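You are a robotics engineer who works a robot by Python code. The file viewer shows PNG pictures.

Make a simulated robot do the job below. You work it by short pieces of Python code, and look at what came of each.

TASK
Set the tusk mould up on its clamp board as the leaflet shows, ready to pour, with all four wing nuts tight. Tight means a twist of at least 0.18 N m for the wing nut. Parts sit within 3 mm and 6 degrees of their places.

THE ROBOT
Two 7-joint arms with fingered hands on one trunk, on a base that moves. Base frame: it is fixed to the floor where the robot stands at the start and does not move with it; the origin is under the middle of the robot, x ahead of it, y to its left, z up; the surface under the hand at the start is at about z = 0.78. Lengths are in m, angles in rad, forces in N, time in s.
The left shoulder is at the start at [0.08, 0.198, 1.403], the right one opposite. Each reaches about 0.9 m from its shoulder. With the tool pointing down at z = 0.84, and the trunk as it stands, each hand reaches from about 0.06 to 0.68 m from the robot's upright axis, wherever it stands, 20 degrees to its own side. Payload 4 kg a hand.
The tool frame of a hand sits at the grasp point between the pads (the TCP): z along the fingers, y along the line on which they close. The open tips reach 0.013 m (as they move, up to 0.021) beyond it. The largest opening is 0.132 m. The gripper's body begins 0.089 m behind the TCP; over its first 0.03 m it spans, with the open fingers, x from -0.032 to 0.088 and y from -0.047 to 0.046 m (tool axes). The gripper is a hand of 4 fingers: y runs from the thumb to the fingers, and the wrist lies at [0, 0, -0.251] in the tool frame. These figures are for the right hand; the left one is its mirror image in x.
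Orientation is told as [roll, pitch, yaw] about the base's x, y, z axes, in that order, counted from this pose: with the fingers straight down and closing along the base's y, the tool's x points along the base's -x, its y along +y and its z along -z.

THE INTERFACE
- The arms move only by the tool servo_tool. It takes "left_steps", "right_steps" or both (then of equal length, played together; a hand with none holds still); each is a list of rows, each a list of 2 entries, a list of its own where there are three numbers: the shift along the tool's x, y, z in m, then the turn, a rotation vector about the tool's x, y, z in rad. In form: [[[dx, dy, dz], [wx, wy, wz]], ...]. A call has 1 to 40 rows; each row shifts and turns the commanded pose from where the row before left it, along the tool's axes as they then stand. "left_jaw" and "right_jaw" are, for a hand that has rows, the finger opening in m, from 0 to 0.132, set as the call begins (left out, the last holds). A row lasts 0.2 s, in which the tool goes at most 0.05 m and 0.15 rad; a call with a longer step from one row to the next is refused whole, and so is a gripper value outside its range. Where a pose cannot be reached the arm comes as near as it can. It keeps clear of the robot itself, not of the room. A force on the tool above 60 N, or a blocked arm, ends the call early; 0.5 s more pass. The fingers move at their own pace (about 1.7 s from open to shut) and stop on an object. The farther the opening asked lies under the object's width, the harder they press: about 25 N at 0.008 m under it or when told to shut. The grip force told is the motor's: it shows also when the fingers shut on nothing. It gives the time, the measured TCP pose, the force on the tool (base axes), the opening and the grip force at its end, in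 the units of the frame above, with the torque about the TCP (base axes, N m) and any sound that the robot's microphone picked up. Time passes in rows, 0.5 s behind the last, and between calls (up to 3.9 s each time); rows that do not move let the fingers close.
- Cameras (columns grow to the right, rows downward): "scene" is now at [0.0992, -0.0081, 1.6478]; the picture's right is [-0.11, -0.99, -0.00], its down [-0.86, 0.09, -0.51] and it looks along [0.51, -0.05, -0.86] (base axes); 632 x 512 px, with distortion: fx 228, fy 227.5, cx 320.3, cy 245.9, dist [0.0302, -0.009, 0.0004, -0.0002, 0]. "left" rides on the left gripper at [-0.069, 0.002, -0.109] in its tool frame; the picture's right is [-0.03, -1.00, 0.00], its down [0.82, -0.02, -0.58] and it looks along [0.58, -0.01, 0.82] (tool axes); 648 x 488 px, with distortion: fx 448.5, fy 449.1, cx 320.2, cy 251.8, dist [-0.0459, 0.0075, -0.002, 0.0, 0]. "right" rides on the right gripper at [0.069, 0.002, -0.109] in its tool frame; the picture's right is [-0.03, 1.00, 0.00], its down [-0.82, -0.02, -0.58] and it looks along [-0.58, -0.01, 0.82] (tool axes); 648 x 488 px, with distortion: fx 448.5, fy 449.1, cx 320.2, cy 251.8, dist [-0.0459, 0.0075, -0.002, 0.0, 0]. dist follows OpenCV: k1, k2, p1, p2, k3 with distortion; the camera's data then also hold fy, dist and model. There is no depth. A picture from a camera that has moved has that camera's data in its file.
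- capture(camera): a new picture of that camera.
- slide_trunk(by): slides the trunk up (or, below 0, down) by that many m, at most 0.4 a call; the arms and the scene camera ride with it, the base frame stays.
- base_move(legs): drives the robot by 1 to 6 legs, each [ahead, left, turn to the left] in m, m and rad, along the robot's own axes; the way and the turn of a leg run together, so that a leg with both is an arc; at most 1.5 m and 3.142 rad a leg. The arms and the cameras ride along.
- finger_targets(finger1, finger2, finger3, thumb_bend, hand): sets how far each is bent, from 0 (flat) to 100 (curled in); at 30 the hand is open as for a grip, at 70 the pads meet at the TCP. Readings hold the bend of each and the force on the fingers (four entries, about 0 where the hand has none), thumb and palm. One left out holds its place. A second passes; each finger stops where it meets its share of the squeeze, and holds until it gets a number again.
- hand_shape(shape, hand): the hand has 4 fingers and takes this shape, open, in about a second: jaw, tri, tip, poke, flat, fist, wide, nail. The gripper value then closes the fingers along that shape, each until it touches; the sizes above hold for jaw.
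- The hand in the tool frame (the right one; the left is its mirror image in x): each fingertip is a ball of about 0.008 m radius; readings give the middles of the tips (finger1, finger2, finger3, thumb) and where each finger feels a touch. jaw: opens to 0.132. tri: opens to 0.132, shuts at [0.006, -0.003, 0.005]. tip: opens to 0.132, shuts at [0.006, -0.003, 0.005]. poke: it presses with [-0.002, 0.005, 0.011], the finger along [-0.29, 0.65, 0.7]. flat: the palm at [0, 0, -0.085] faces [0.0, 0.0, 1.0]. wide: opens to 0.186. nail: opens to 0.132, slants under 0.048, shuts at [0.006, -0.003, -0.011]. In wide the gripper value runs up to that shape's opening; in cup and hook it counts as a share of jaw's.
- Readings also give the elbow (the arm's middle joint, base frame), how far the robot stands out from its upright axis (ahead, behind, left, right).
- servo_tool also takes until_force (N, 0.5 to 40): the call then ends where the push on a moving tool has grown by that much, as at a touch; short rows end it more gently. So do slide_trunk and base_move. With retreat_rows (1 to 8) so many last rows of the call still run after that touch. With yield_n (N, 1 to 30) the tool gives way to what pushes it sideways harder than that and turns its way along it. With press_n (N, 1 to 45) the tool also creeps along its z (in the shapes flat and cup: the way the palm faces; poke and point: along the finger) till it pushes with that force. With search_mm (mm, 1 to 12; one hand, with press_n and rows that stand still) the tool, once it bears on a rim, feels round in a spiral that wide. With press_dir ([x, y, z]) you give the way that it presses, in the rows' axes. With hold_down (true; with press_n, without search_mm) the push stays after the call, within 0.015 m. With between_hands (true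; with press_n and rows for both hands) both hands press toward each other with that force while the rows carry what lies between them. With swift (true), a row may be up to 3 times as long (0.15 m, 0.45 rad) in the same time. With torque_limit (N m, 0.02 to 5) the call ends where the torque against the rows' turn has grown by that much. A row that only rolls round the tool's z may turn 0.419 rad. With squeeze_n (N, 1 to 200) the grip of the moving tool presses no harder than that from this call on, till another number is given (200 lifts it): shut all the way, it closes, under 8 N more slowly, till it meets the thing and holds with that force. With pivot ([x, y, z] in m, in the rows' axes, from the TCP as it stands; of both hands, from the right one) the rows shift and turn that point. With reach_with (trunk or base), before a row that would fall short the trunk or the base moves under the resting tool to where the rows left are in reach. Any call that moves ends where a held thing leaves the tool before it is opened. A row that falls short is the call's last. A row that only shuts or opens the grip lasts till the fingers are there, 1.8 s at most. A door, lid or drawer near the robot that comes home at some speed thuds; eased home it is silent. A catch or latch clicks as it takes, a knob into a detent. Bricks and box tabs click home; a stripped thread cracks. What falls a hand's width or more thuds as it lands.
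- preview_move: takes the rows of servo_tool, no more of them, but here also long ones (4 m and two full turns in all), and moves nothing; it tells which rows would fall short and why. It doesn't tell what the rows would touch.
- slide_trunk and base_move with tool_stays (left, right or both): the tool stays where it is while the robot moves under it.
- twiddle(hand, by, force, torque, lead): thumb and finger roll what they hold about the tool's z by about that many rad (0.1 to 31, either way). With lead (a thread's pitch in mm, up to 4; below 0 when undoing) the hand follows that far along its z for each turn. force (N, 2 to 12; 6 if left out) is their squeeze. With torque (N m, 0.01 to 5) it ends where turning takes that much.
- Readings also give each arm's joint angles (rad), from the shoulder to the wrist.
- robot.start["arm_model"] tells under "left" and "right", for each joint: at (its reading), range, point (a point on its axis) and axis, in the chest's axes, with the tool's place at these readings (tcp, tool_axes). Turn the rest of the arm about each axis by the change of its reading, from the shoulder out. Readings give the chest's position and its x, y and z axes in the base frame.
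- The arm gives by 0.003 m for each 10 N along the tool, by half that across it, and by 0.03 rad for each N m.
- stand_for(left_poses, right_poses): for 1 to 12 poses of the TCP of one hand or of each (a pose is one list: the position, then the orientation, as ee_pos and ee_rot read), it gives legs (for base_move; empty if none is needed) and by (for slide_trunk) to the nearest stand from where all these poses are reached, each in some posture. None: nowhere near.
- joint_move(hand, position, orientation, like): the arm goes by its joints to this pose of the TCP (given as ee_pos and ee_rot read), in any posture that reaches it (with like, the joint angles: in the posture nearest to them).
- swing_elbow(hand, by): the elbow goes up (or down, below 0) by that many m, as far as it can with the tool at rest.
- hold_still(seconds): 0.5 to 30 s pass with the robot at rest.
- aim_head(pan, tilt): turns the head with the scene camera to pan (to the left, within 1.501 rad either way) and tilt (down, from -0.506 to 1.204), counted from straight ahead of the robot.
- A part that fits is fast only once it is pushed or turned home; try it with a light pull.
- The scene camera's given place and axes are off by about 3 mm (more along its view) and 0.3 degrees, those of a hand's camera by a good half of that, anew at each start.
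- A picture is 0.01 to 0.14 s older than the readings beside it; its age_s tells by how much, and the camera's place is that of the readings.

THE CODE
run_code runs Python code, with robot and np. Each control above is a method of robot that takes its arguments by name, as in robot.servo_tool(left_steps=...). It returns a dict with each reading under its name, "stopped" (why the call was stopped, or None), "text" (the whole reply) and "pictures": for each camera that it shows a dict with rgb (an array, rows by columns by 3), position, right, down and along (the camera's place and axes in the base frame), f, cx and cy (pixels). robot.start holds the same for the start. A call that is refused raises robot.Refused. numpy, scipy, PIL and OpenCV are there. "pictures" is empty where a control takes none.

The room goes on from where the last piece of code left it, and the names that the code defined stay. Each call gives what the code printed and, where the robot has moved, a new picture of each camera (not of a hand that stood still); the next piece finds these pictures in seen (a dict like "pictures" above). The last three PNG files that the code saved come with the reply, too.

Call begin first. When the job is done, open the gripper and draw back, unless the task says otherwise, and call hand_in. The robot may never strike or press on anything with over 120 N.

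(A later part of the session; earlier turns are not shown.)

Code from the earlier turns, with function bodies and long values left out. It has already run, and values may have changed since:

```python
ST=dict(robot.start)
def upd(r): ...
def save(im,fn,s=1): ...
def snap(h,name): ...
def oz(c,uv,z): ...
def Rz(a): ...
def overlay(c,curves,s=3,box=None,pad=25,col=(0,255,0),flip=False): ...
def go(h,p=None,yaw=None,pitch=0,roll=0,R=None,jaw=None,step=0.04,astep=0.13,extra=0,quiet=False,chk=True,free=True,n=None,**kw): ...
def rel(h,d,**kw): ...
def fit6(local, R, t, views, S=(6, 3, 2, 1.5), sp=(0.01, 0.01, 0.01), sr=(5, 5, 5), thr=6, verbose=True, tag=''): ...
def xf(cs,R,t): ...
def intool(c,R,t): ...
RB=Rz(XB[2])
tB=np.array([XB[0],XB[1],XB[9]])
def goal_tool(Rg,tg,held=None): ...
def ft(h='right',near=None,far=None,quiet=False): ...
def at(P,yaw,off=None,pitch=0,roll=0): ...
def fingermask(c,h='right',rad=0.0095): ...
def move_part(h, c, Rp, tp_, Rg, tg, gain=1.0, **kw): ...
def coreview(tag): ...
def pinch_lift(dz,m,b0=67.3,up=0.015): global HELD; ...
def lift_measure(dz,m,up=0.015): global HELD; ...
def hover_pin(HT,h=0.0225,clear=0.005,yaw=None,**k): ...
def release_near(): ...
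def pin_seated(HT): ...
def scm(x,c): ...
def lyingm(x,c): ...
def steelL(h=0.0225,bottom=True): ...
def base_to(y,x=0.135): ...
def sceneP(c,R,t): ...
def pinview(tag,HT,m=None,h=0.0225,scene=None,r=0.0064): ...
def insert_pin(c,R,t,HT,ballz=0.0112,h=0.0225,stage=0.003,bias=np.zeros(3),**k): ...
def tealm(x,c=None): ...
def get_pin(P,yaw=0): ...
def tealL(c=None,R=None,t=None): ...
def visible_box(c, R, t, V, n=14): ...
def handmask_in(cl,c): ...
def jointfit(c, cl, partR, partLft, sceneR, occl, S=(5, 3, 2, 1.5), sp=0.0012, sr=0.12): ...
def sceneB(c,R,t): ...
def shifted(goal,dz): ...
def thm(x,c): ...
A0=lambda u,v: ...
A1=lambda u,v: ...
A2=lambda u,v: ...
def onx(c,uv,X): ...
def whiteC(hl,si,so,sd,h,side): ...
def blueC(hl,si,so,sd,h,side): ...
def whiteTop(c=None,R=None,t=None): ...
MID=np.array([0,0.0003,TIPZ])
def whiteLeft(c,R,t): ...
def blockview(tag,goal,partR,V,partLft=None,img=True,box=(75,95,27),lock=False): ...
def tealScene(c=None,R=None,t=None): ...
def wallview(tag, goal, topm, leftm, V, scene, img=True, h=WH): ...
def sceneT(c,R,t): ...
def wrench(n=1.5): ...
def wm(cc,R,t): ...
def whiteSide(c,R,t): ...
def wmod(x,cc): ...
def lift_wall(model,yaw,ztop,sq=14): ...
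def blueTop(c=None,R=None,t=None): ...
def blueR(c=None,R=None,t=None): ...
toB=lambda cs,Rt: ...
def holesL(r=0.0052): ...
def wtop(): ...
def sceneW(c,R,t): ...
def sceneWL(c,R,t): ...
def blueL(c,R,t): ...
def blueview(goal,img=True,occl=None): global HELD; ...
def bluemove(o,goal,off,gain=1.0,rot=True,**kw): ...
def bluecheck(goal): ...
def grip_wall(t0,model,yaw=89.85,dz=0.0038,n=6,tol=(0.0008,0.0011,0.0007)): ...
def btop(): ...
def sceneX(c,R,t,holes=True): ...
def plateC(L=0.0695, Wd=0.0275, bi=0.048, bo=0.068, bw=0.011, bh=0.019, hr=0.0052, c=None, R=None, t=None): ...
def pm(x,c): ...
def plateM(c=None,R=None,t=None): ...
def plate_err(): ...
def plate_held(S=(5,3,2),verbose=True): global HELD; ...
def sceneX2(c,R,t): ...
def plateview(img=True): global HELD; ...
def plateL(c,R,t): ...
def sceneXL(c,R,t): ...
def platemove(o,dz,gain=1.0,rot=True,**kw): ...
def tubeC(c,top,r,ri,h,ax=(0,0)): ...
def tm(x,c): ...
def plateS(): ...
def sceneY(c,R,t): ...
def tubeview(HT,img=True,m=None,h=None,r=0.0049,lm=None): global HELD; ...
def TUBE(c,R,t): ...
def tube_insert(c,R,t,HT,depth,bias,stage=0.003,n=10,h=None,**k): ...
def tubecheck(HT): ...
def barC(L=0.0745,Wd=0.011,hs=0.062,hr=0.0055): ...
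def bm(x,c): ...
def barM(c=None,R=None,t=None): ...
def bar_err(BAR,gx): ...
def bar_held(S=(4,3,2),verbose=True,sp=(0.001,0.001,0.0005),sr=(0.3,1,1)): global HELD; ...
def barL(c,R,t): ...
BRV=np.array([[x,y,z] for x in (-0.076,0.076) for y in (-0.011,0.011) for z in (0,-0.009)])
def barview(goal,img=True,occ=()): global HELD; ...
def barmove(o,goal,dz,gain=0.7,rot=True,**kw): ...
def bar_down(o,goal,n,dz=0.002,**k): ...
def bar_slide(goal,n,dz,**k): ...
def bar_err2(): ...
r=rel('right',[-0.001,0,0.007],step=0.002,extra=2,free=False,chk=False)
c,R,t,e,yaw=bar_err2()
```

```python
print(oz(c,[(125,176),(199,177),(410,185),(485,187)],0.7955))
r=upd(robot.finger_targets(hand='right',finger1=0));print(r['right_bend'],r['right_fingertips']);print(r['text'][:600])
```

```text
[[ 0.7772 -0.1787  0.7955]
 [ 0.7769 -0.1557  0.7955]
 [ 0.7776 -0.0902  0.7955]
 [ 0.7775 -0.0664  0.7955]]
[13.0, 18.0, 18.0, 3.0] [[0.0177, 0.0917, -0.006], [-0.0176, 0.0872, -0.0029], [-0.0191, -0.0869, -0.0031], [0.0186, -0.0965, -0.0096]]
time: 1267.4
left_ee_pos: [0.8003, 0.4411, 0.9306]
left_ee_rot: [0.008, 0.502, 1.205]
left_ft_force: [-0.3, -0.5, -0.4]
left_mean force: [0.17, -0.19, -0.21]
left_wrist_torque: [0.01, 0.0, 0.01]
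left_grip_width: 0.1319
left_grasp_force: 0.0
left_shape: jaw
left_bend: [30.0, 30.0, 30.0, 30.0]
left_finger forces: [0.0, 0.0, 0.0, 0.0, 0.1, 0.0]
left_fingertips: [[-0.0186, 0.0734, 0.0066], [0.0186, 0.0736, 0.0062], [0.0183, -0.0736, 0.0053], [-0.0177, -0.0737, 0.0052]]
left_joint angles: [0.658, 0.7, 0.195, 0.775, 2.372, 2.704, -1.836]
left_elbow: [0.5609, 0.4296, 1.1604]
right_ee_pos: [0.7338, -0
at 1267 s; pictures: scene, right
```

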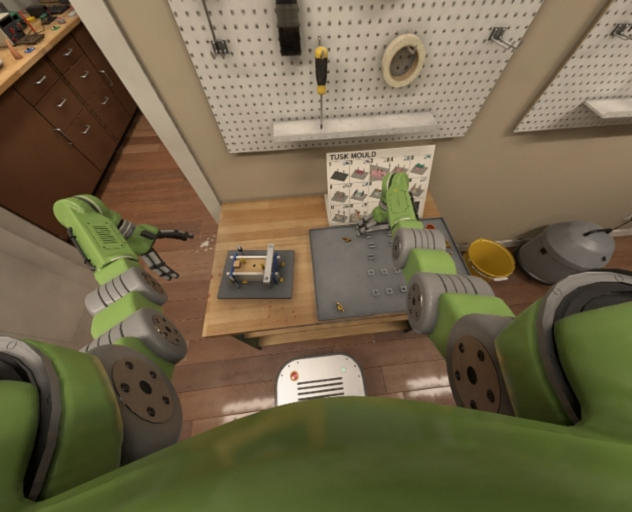

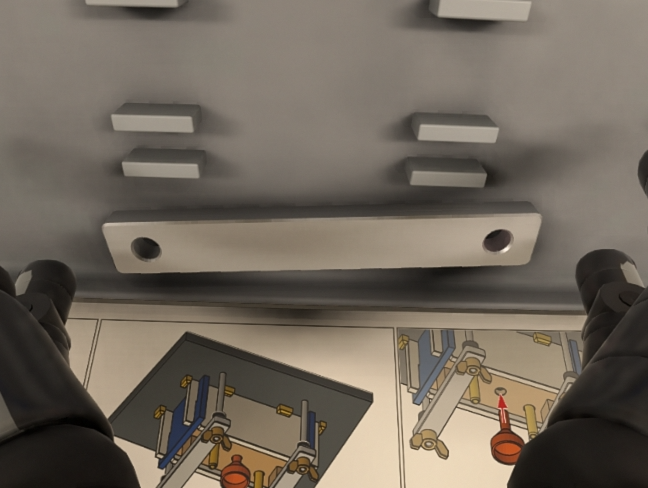

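```python
rel('right',e*[0.8,0.8,1]+[0,0,0.0005],step=0.003,extra=2,until_force=3,quiet=True)
for i in range(3):
    c,R,t,e,yaw=bar_err2();d=e-[0,0,0.0036]
    if np.abs(d).max()<0.0007: break
    rel('right',d*0.7,step=0.002,extra=2,until_force=3,quiet=True,free=False)
ft(far=24);ft(far=24);print(wrench(1.0))
c,R,t,e,yaw=bar_err2()
save(overlay(c,xf(barM(),R,t),2,box=[0,0,648,488]),'a.png')
```

```text
t [ 0.8037 -0.1166  0.7934] err [ 0.1  0.6 -1.4] yaw 0.02
t [ 0.8032 -0.1165  0.7925] err [-0.9  0.4  2.4] yaw 0.05
t [ 0.8036 -0.1174  0.7925] err [1.3 0.1 4.7] yaw 0.06
bend [13.0, 22.0, 22.0, 3.0] F [0.1, 0.5, 0.4, 0.0, 0.1, 0.0] tips y [0.0917, 0.0823, -0.0834, -0.0965] z [-0.006, -0.001, -0.0017, -0.0096] [None, [-0.0176, 0.075, 0.0006], [-0.0183, -0.0763, -0.0004], None]
bend [13.0, 22.0, 22.0, 3.0] F [0.0, 0.7, 0.7, 0.1, 0.0, 0.0] tips y [0.0917, 0.0823, -0.0834, -0.0965] z [-0.006, -0.001, -0.0017, -0.0096] [None, [-0.0178, 0.0759, 0.0008], [-0.0182, -0.0758, -0.0008], None]
(array([-0.0658,  0.2102,  0.33  ]), array([0.0154, 0.0162, 0.02  ]))
t [ 0.8036 -0.1178  0.7927] err [-1.1  0.   2.7] yaw 0.02
at 1275 s; pictures: scene, right, a.png
```

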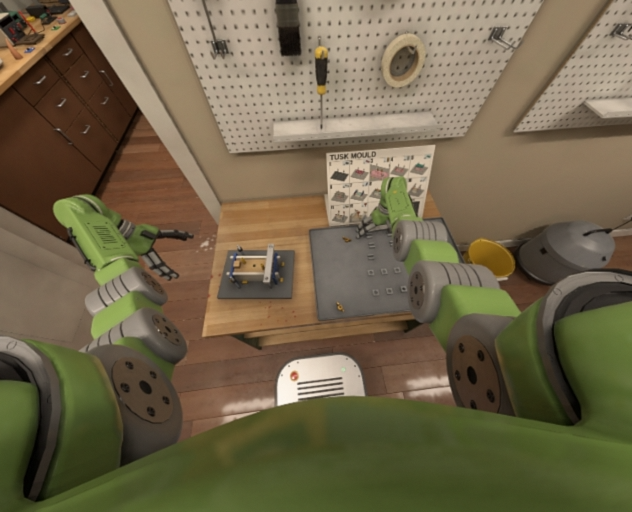

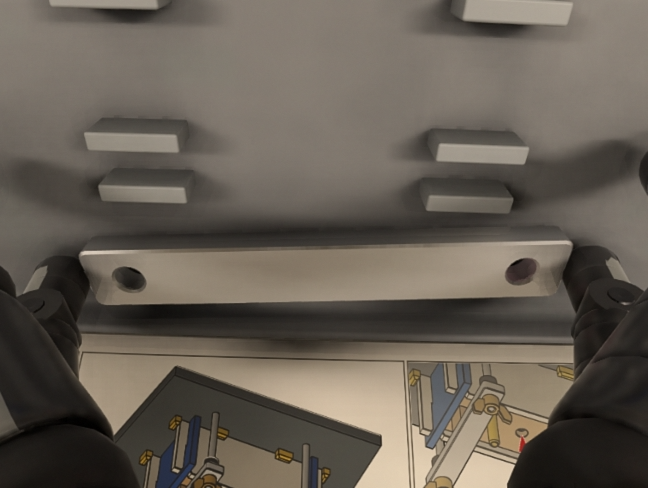

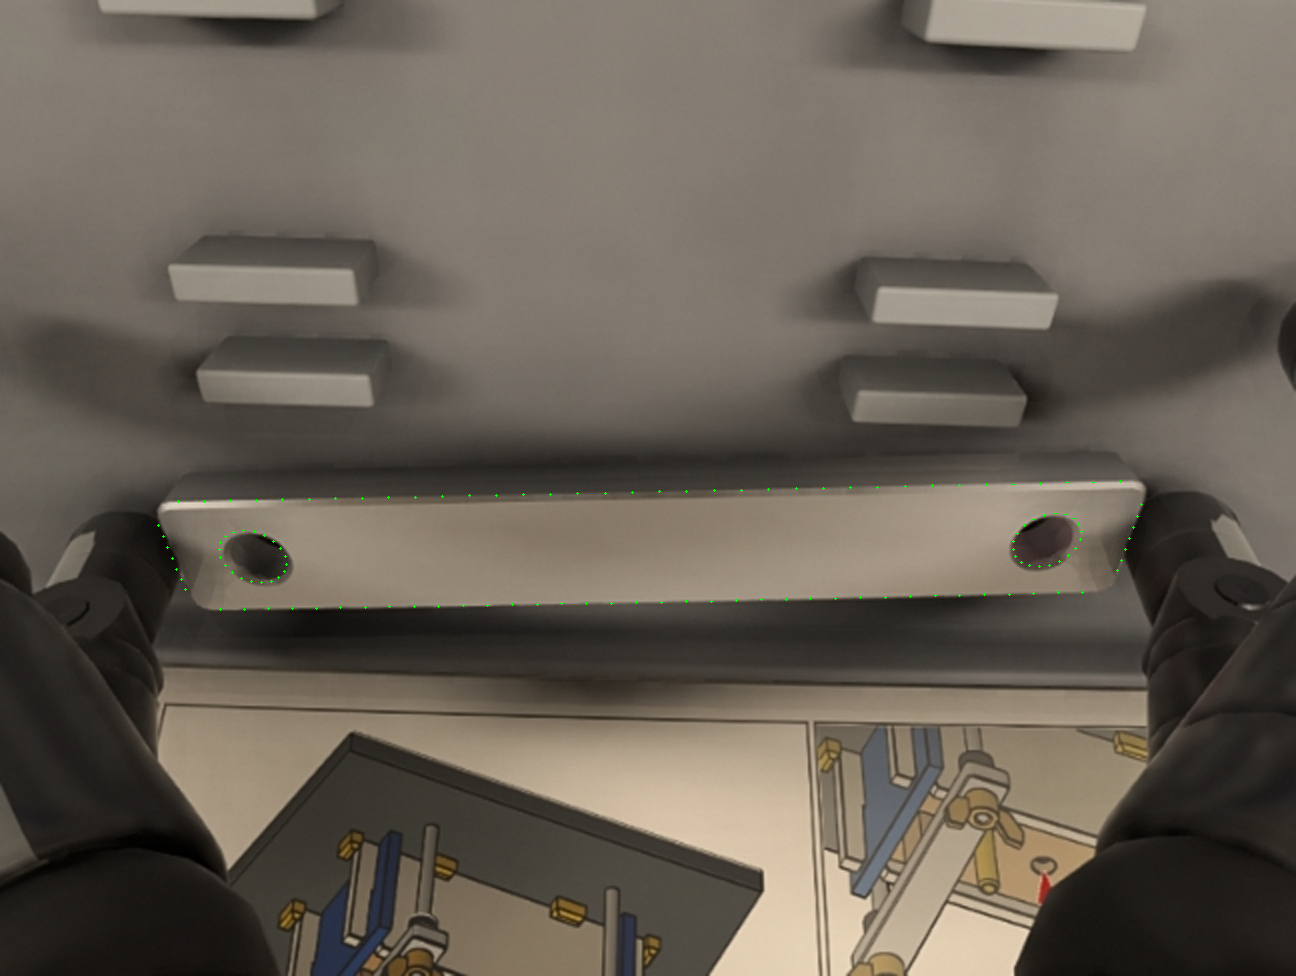

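```python
ft(far=28);ft(far=28);print(wrench(1.0))
c,R,t,e,yaw=bar_err2()
tg=np.array([0.7965,-0.107,t[2]]);r=move_part('right',c,R,t,Rz(90.3),tg,step=0.003,astep=0.015,until_force=4,chk=False,quiet=False,free=False)
BAR2=(Rz(90.3),tg);c,R,t,e,yaw=bar_err2();print(R[:2,0])
save(overlay(c,xf(barM(),R,t),2,box=[0,0,648,488]),'a.png')
```

```text
bend [13.0, 22.0, 22.0, 3.0] F [0.0, 0.6, 0.7, 0.0, 0.0, 0.1] tips y [0.0917, 0.0823, -0.0834, -0.0965] z [-0.006, -0.001, -0.0017, -0.0096] [None, [-0.0182, 0.0761, -0.0003], [-0.0184, -0.0754, -0.0005], None]
bend [13.0, 22.0, 22.0, 3.0] F [0.1, 0.7, 0.7, 0.0, 0.1, 0.0] tips y [0.0917, 0.0823, -0.0834, -0.0965] z [-0.006, -0.001, -0.0017, -0.0096] [None, [-0.0182, 0.0758, 0.0005], [-0.0185, -0.0756, -0.0004], None]
(array([-0.1085,  0.2691,  0.41  ]), array([-0.0085, -0.035 ,  0.    ]))
t [ 0.8036 -0.1178  0.7928] err [-1.1 -0.   2.7] yaw 0.02
r t=1279 [ 0.7771 -0.1062  0.7952] [0.2 0.3 0.3] F [-0.2  0.3  0.2] M [0.   0.   0.02] w 0.1732 g 0.8 [0.0, 0.7, 0.5, 0.0] 
t [ 0.7962 -0.1063  0.7939] err [-0.   0.2  1.4] yaw -0.21
[-0.001  1.   ]
at 1279 s; pictures: scene, right, a.png
```

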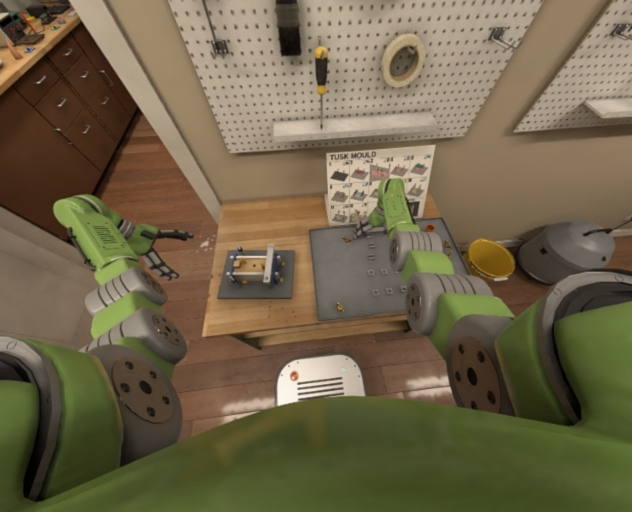

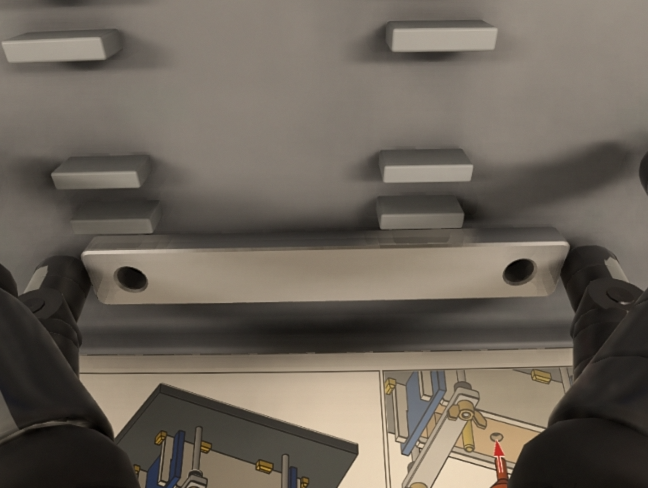

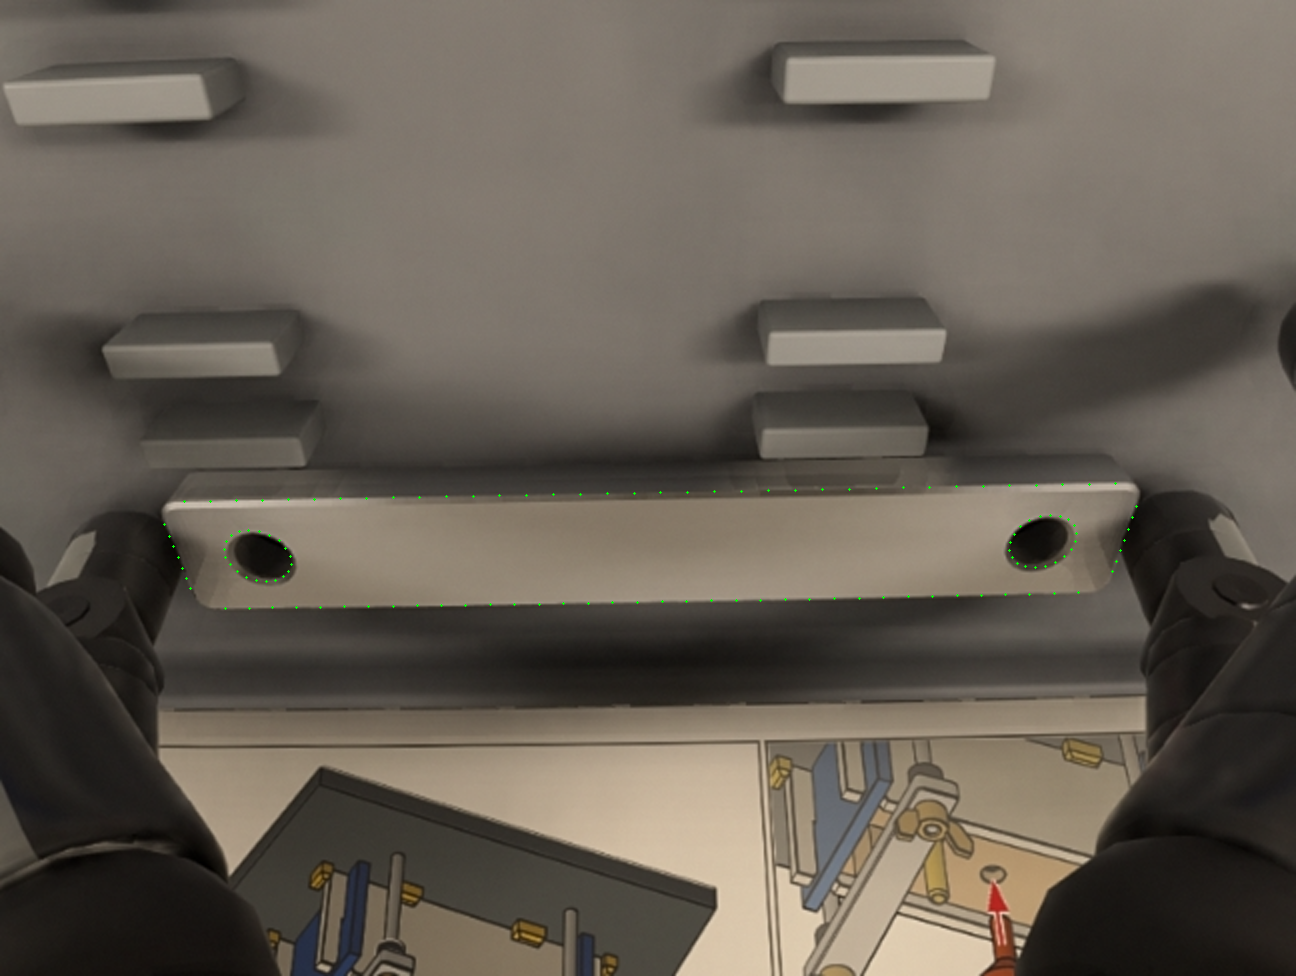

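```python
print(oz(c,[(74,233),(151,233),(380,229),(462,228)],0.7955))
tg=np.array([0.7905,-0.096,t[2]-0.0005]);r=move_part('right',c,R,t,Rz(90.0),tg,step=0.002,astep=0.015,until_force=3,chk=False,quiet=False,free=False)
BAR2=(Rz(90.0),tg);c,R,t,e,yaw=bar_err2();print(R[:2,0])
go('right',jaw=0.16,extra=4,free=False,quiet=True);rel('right',[0,0,0.02],step=0.004,extra=2,until_force=4)
BAR2=(R,t);c,R,t,e,yaw=bar_err2();BAR2=(R,t)
save(overlay(c,xf(barM(),R,t),2,box=[0,0,648,488]),'a.png')
```

```text
[[ 0.7782 -0.1791  0.7955]
 [ 0.7787 -0.1562  0.7955]
 [ 0.7788 -0.0898  0.7955]
 [ 0.779  -0.0661  0.7955]]
r t=1281 [ 0.7732 -0.0959  0.7919] [0.2 0.3 0.3] F [0.2 0.  0.9] M [-0.01  0.01  0.  ] w 0.1732 g 1.3 [0.1, 0.7, 0.9, 0.0] 
t [ 0.7924 -0.096   0.7931] err [ 0.6 -0.   2.8] yaw -0.33
[0.0042 1.    ]
r t=1284 [ 0.7726 -0.0947  0.8131] [0.2 0.3 0.3] F [-0.   0.1  0.8] M [-0.    0.02  0.01] w 0.1601 g 0.1 [0.0, 0.0, 0.0, 0.0] 
t [ 0.7914 -0.0967  0.7933] err [  1.5  -1.7 -17.4] yaw -0.33
at 1284 s; pictures: scene, right, a.png
```

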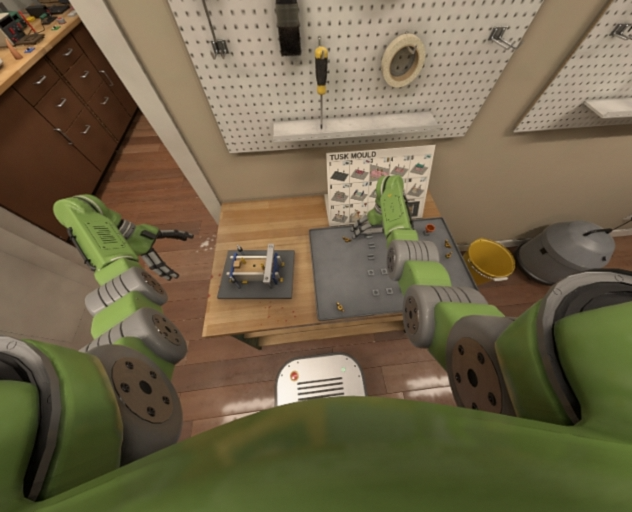

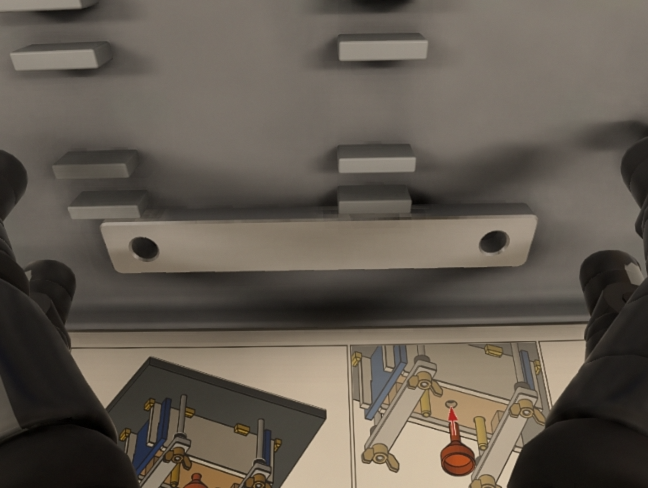

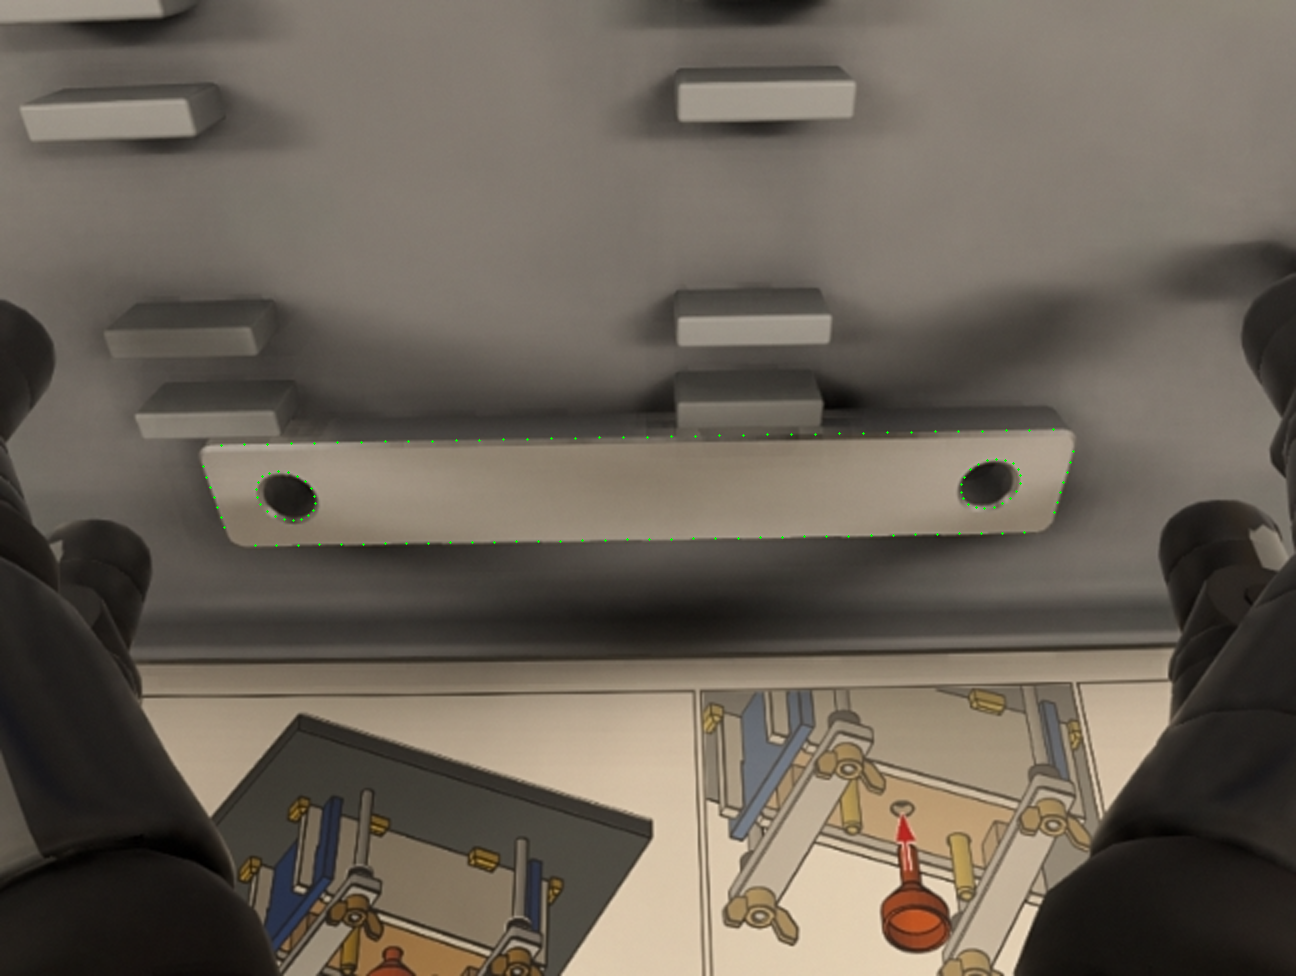

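```python
rel('right',[-0.03,0,0.08],step=0.015,quiet=True)
r=upd(robot.hand_shape(shape='jaw',hand='right'))
go('right',jaw=0.028,extra=6,quiet=True)
GX=-0.0265;BAR2=(Rz(89.9),np.array([0.7915,-0.0963,0.793]))
a=at(BAR2[1]+BAR2[0]@[GX,0,0.025],89.9,off=MID);go('right',[0.76,a['p'][1],0.89],R=a['R'],quiet=True);go('right',[a['p'][0],a['p'][1],0.87],step=0.015,quiet=True,until_force=4);go('right',a['p'],step=0.008,extra=2,until_force=4)
print(ST['right_joint angles'])
c,R,t,e,yaw=bar_err(BAR2,GX)
save(overlay(c,xf(barM(),R,t),2,box=[0,0,648,488]),'a.png')
```

```text
r t=1299 [ 0.7932 -0.1241  0.826 ] [-0.3 -0.1 89.9] F [-1.   0.5 -0.1] M [-0.02 -0.01 -0.02] w 0.028 g 0.3 [0.1, 0.1, 0.1, 0.0] 
[0.209, 0.724, 0.225, 0.44, 2.644, 1.656, -0.705]
t [ 0.7922 -0.0974  0.793 ] err [  0.3   0.6 -22.9] yaw -0.43
at 1299 s; pictures: scene, right, a.png
```

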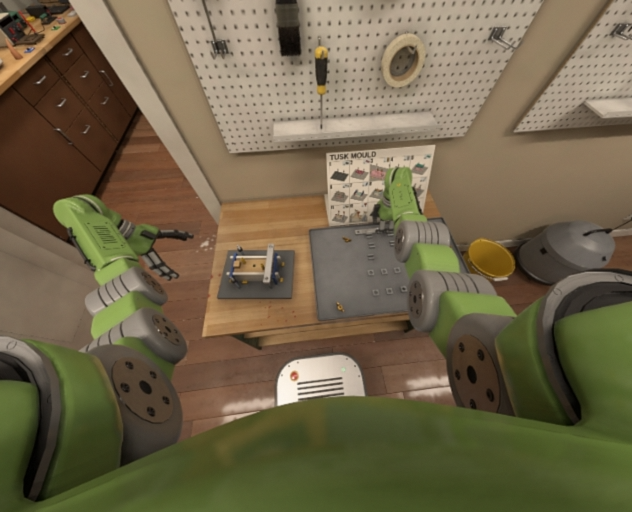

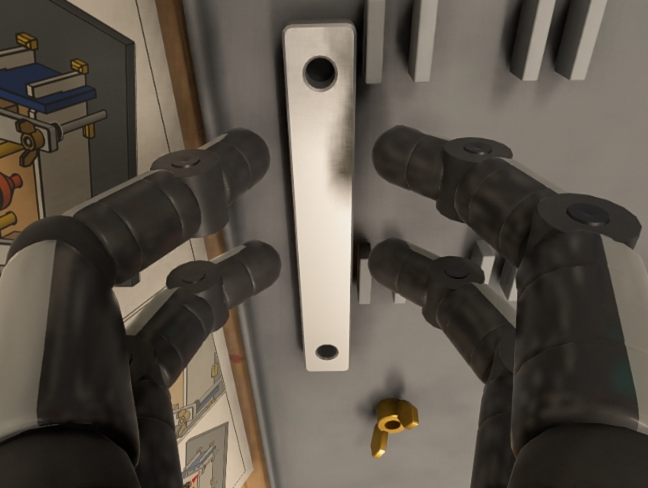

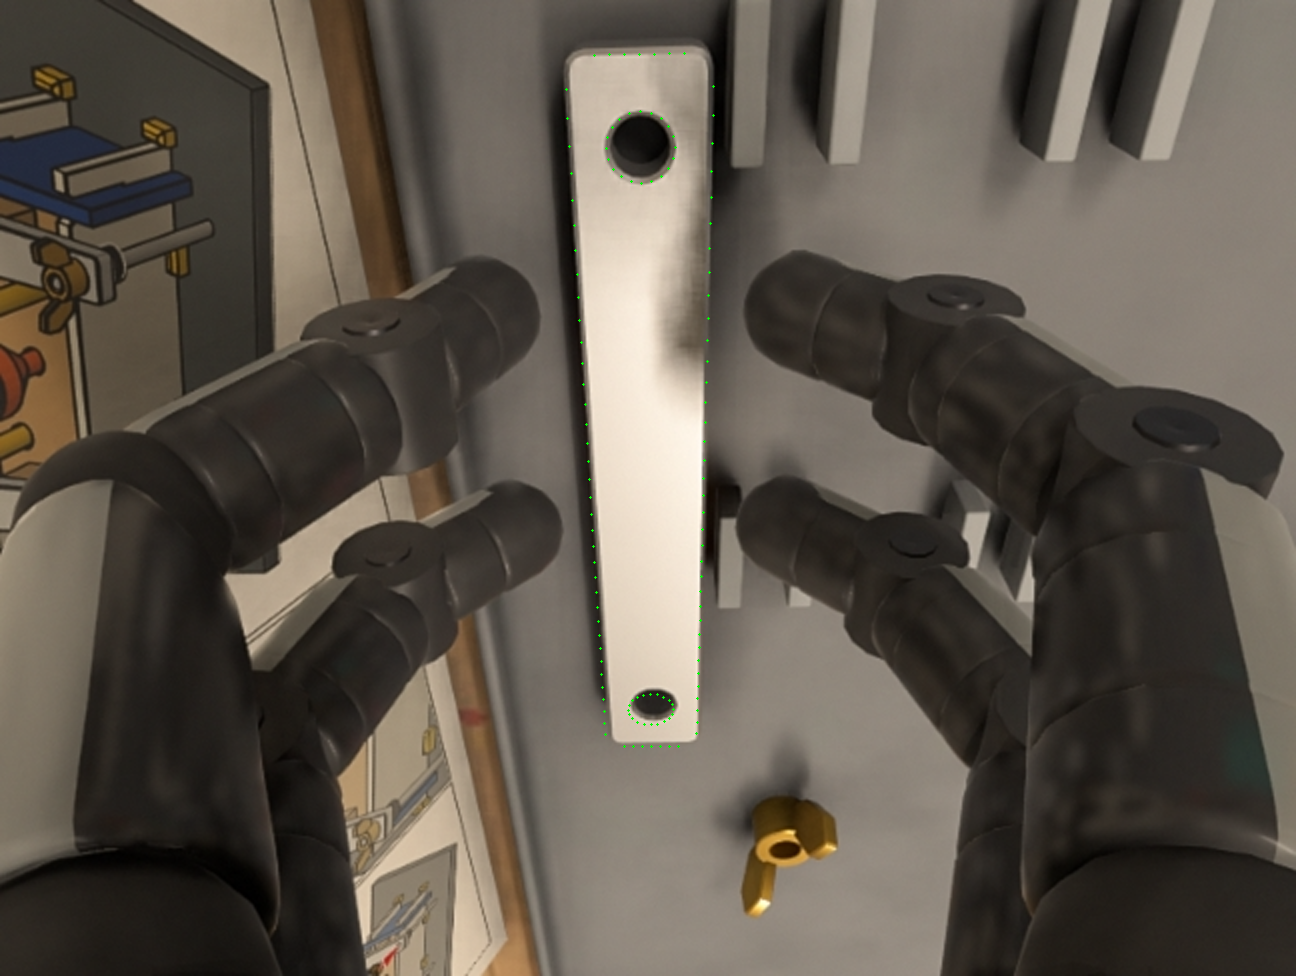

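```python
BAR2=(Rz(89.7),np.array([0.792,-0.0968,0.7917]))
c,R,t,e,yaw=bar_err(BAR2,GX)
rel('right',e*[0.8,0.8,1]+[0,0,0.011],step=0.004,extra=2,until_force=3,quiet=True)
for k in (0.006,0.003):
    for i in range(3):
        c,R,t,e,yaw=bar_err(BAR2,GX)
        if abs(e[0])<0.0007 and abs(e[1])<0.0012: break
        rel('right',e*[0.5,0.5,0],extra=2,quiet=True,free=False)
    rel('right',[0,0,e[2]+k],step=0.002,extra=2,until_force=3,quiet=True,free=False)
c,R,t,e,yaw=bar_err(BAR2,GX)
r=rel('right',[e[0]*0.5,0,-0.008],step=0.001,until_force=3,chk=False,free=False)
c,R,t,e,yaw=bar_err(BAR2,GX);print(wrench(1.0),ST['right_touch'],ST['right_finger forces'],ST['right_fingertips'])
save(overlay(c,xf(barM(),R,t),2,box=[0,0,648,488]),'a.png')
```

```text
t [ 0.7918 -0.0972  0.7917] err [  0.    0.8 -24.2] yaw -0.1
t [ 0.7923 -0.0957  0.7917] err [ -0.1  -0.6 -11.1] yaw -0.13
t [ 0.7936 -0.0958  0.7917] err [-0.  -1.2 -5.5] yaw -0.04
t [ 0.7926 -0.0967  0.7917] err [ 1.2 -0.1 -2.8] yaw -0.38
r t=1305 [ 0.7926 -0.1209  0.7979] [-0.3 -0.1 89.9] F [-1.1 -1.2  1.6] M [ 0.02 -0.04  0.  ] w 0.0278 g 0.0 [0.3, 0.0, 1.9, 0.0] stopped in row 9 (right hand): the force on the tool changed by as much as was asked; the 
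t [ 0.7926 -0.0968  0.7917] err [ 0.1 -1.1  1.4] yaw -0.07
(array([-0.9706, -0.3742,  1.97  ]), array([0.0188, 0.0068, 0.05  ])) [[0.0186, 0.0209, 0.0137], None, [-0.018, -0.0348, 0.0023], None] [1.0, 0.0, 1.8, 0.0, 0.2, 0.0] [[0.0181, 0.0218, 0.0047], [-0.0183, 0.0221, 0.0051], [-0.0178, -0.0224, 0.0043], [0.018, -0.022, 0.0053]]
at 1306 s; pictures: scene, right, a.png
```

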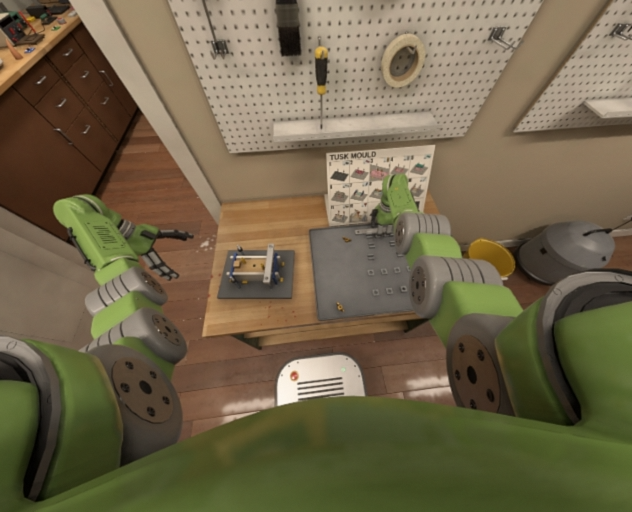

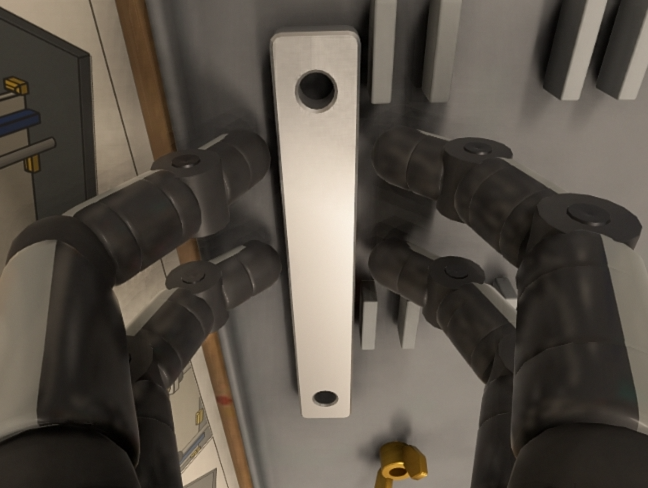

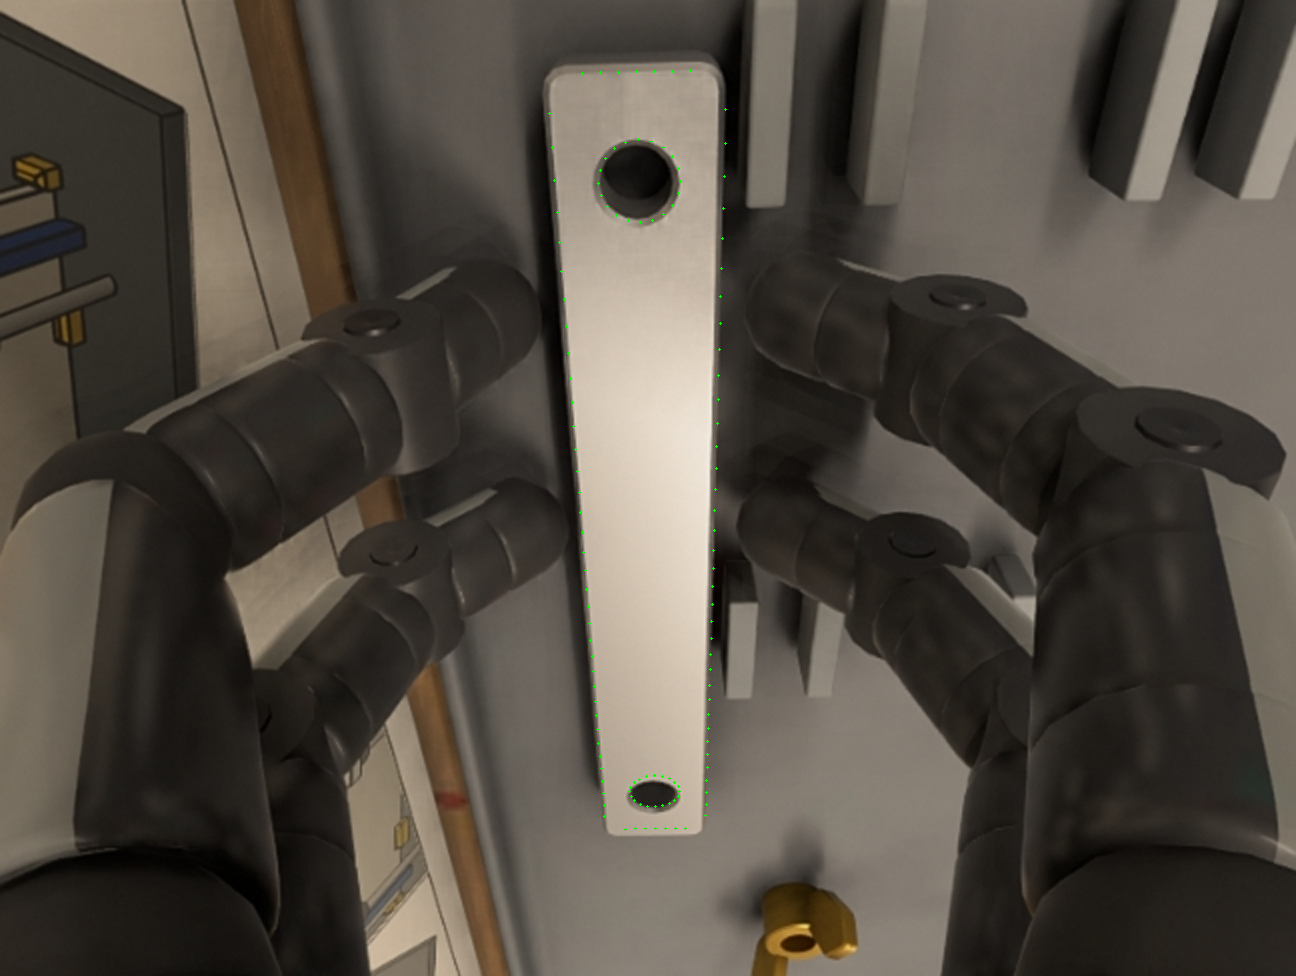

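```python
r=go('right',jaw=0.0,extra=8,squeeze_n=8,free=False);print(r['right_touch'],r['right_fingertips']);print(wrench(1.0))
c=snap('right','b');c['mask']=fingermask(c,rad=0.0085);R,t=fit6(barM,*BAR2,[c],S=(5,3,2),sp=(0.002,0.002,0.001),sr=(0.01,0.01,0.5),thr=4);HELD=intool(c,R,t);print(HELD[1]);c0=c
rel('right',[0,0,0.008],step=0.002,extra=2,free=False);print(wrench(1.5));c,R,t=bar_held(sr=(0.01,0.3,0.5))
save(np.hstack([c0['rgb'][:,220:430],c['rgb'][:,220:430]]),'a.png',2)
```

```text
r t=1308 [ 0.7928 -0.1216  0.7977] [-0.2 -0.1 89.9] F [ 0.7  0.5 -0.2] M [ 0.02 -0.01  0.  ] w 0.0192 g 7.8 [7.3, 6.3, 6.3, 7.3] 
[[0.0188, 0.0118, 0.0055], [-0.0177, 0.0107, 0.0046], [-0.0186, -0.011, 0.0048], [0.0192, -0.0097, 0.0049]] [[0.0186, 0.0172, 0.005], [-0.0188, 0.0174, 0.0039], [-0.0182, -0.0156, 0.0051], [0.019, -0.0163, 0.0049]]
(array([ 0.3469, -0.1931, -0.16  ]), array([-0.0222,  0.0026,  0.02  ]))
 t [ 0.7921 -0.0967  0.7934] rpy [ 0.   -0.   89.34] n 106 inl 57 med 0.40
[-0.024   0.0005  0.0046]
r t=1311 [ 0.792  -0.1218  0.8051] [-0.2 -0.1 89.8] F [-0.7  0.6 -0.8] M [ 0.    0.   -0.01] w 0.0191 g 8.3 [7.6, 6.2, 6.2, 7.4] 
(array([-0.4682,  0.3512, -0.74  ]), array([-0.0316, -0.0009, -0.01  ]))
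 t [ 0.7905 -0.0978  0.8006] rpy [ 0.05 -0.04 89.42] n 105 inl 62 med 0.31
held [-24.1185   0.4913   5.1119] [[0.0183, 0.0123, 0.0046], [-0.0177, 0.0108, 0.0049], [-0.018, -0.011, 0.0056], [0.0187, -0.0098, 0.005]]
at 1312 s; pictures: scene, right, a.png
```

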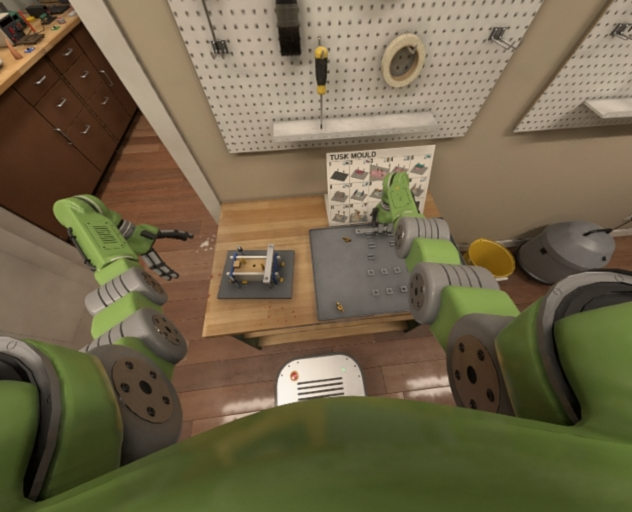

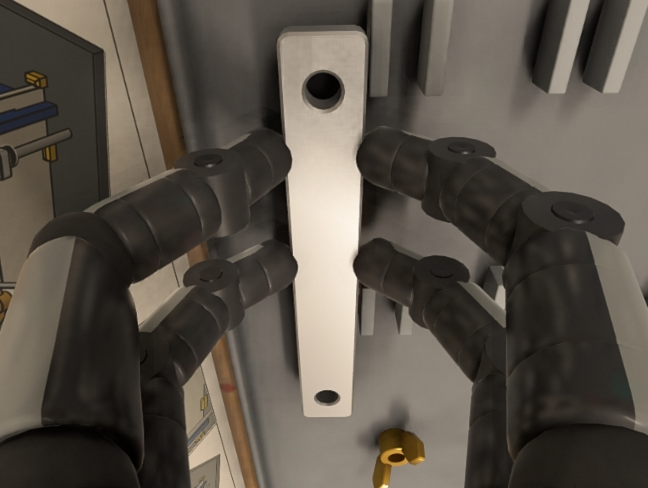

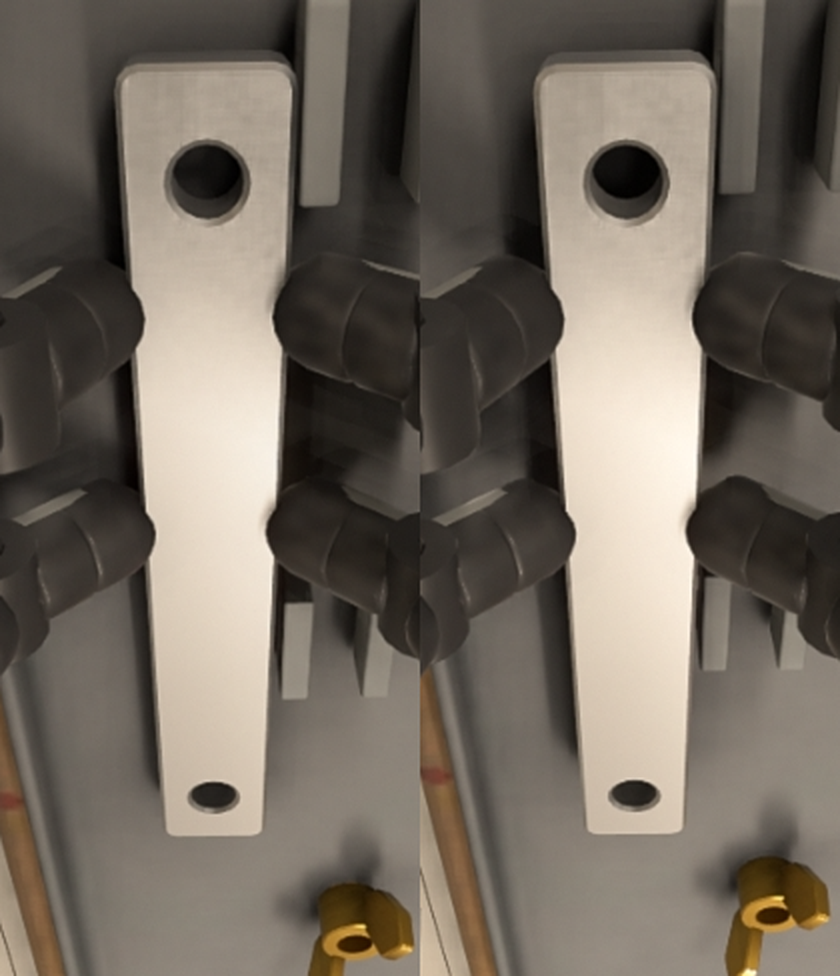

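```python
rel('right',[0,0,0.012],step=0.004,quiet=True,until_force=4);rel('right',[-0.02,0,0.03],step=0.01,quiet=True);rel('right',[-0.07,0,0.11],step=0.02,quiet=True)
go('right',[0.65,-0.03,0.97],20,step=0.02,quiet=True)
base_to(0.46)
BT=0.0095
GBR=[(RB.copy(),np.r_[tB[:2],0.8835]+RB@[0.0003,s*0.058+0.0007,0]) for s in (-1,1)]
Rt,tt=goal_tool(GBR[1][0],GBR[1][1]+[0,0,0.075]);go('right',tt,R=Rt,step=0.02,extra=2)
rel('right',[0,0,-0.037],step=0.008,extra=2,until_force=4)
OC=[BRV@GBR[0][0].T+GBR[0][1]]
o=barview(GBR[1],occ=OC)
```

```text
base (array([0.1337, 0.4637]), np.float64(-0.3801702011920864))  [0.6741 0.6193 0.9295]
r t=1329 [0.627  0.4489 0.9656] [ 0.  -0.1 -5.9] F [ 0.7 -0.3 -1.7] M [ 0.02  0.   -0.02] w 0.0191 g 8.4 [7.2, 6.2, 6.3, 7.1] 
r t=1331 [0.6279 0.4501 0.9278] [ 0.1 -0.1 -5.9] F [-0.3  0.1 -0.9] M [-0.04  0.06 -0.01] w 0.0191 g 8.1 [7.0, 6.2, 6.3, 7.2] 
right holes [-0.7  1.8 39.2] [-0.7  2.1 39.6] | left [-0.4  1.9 38.5] [-0.4  2.1 36.5] hp [-24.2   0.5   5.1]
at 1331 s; pictures: scene, right, left, b.png, a.png
```

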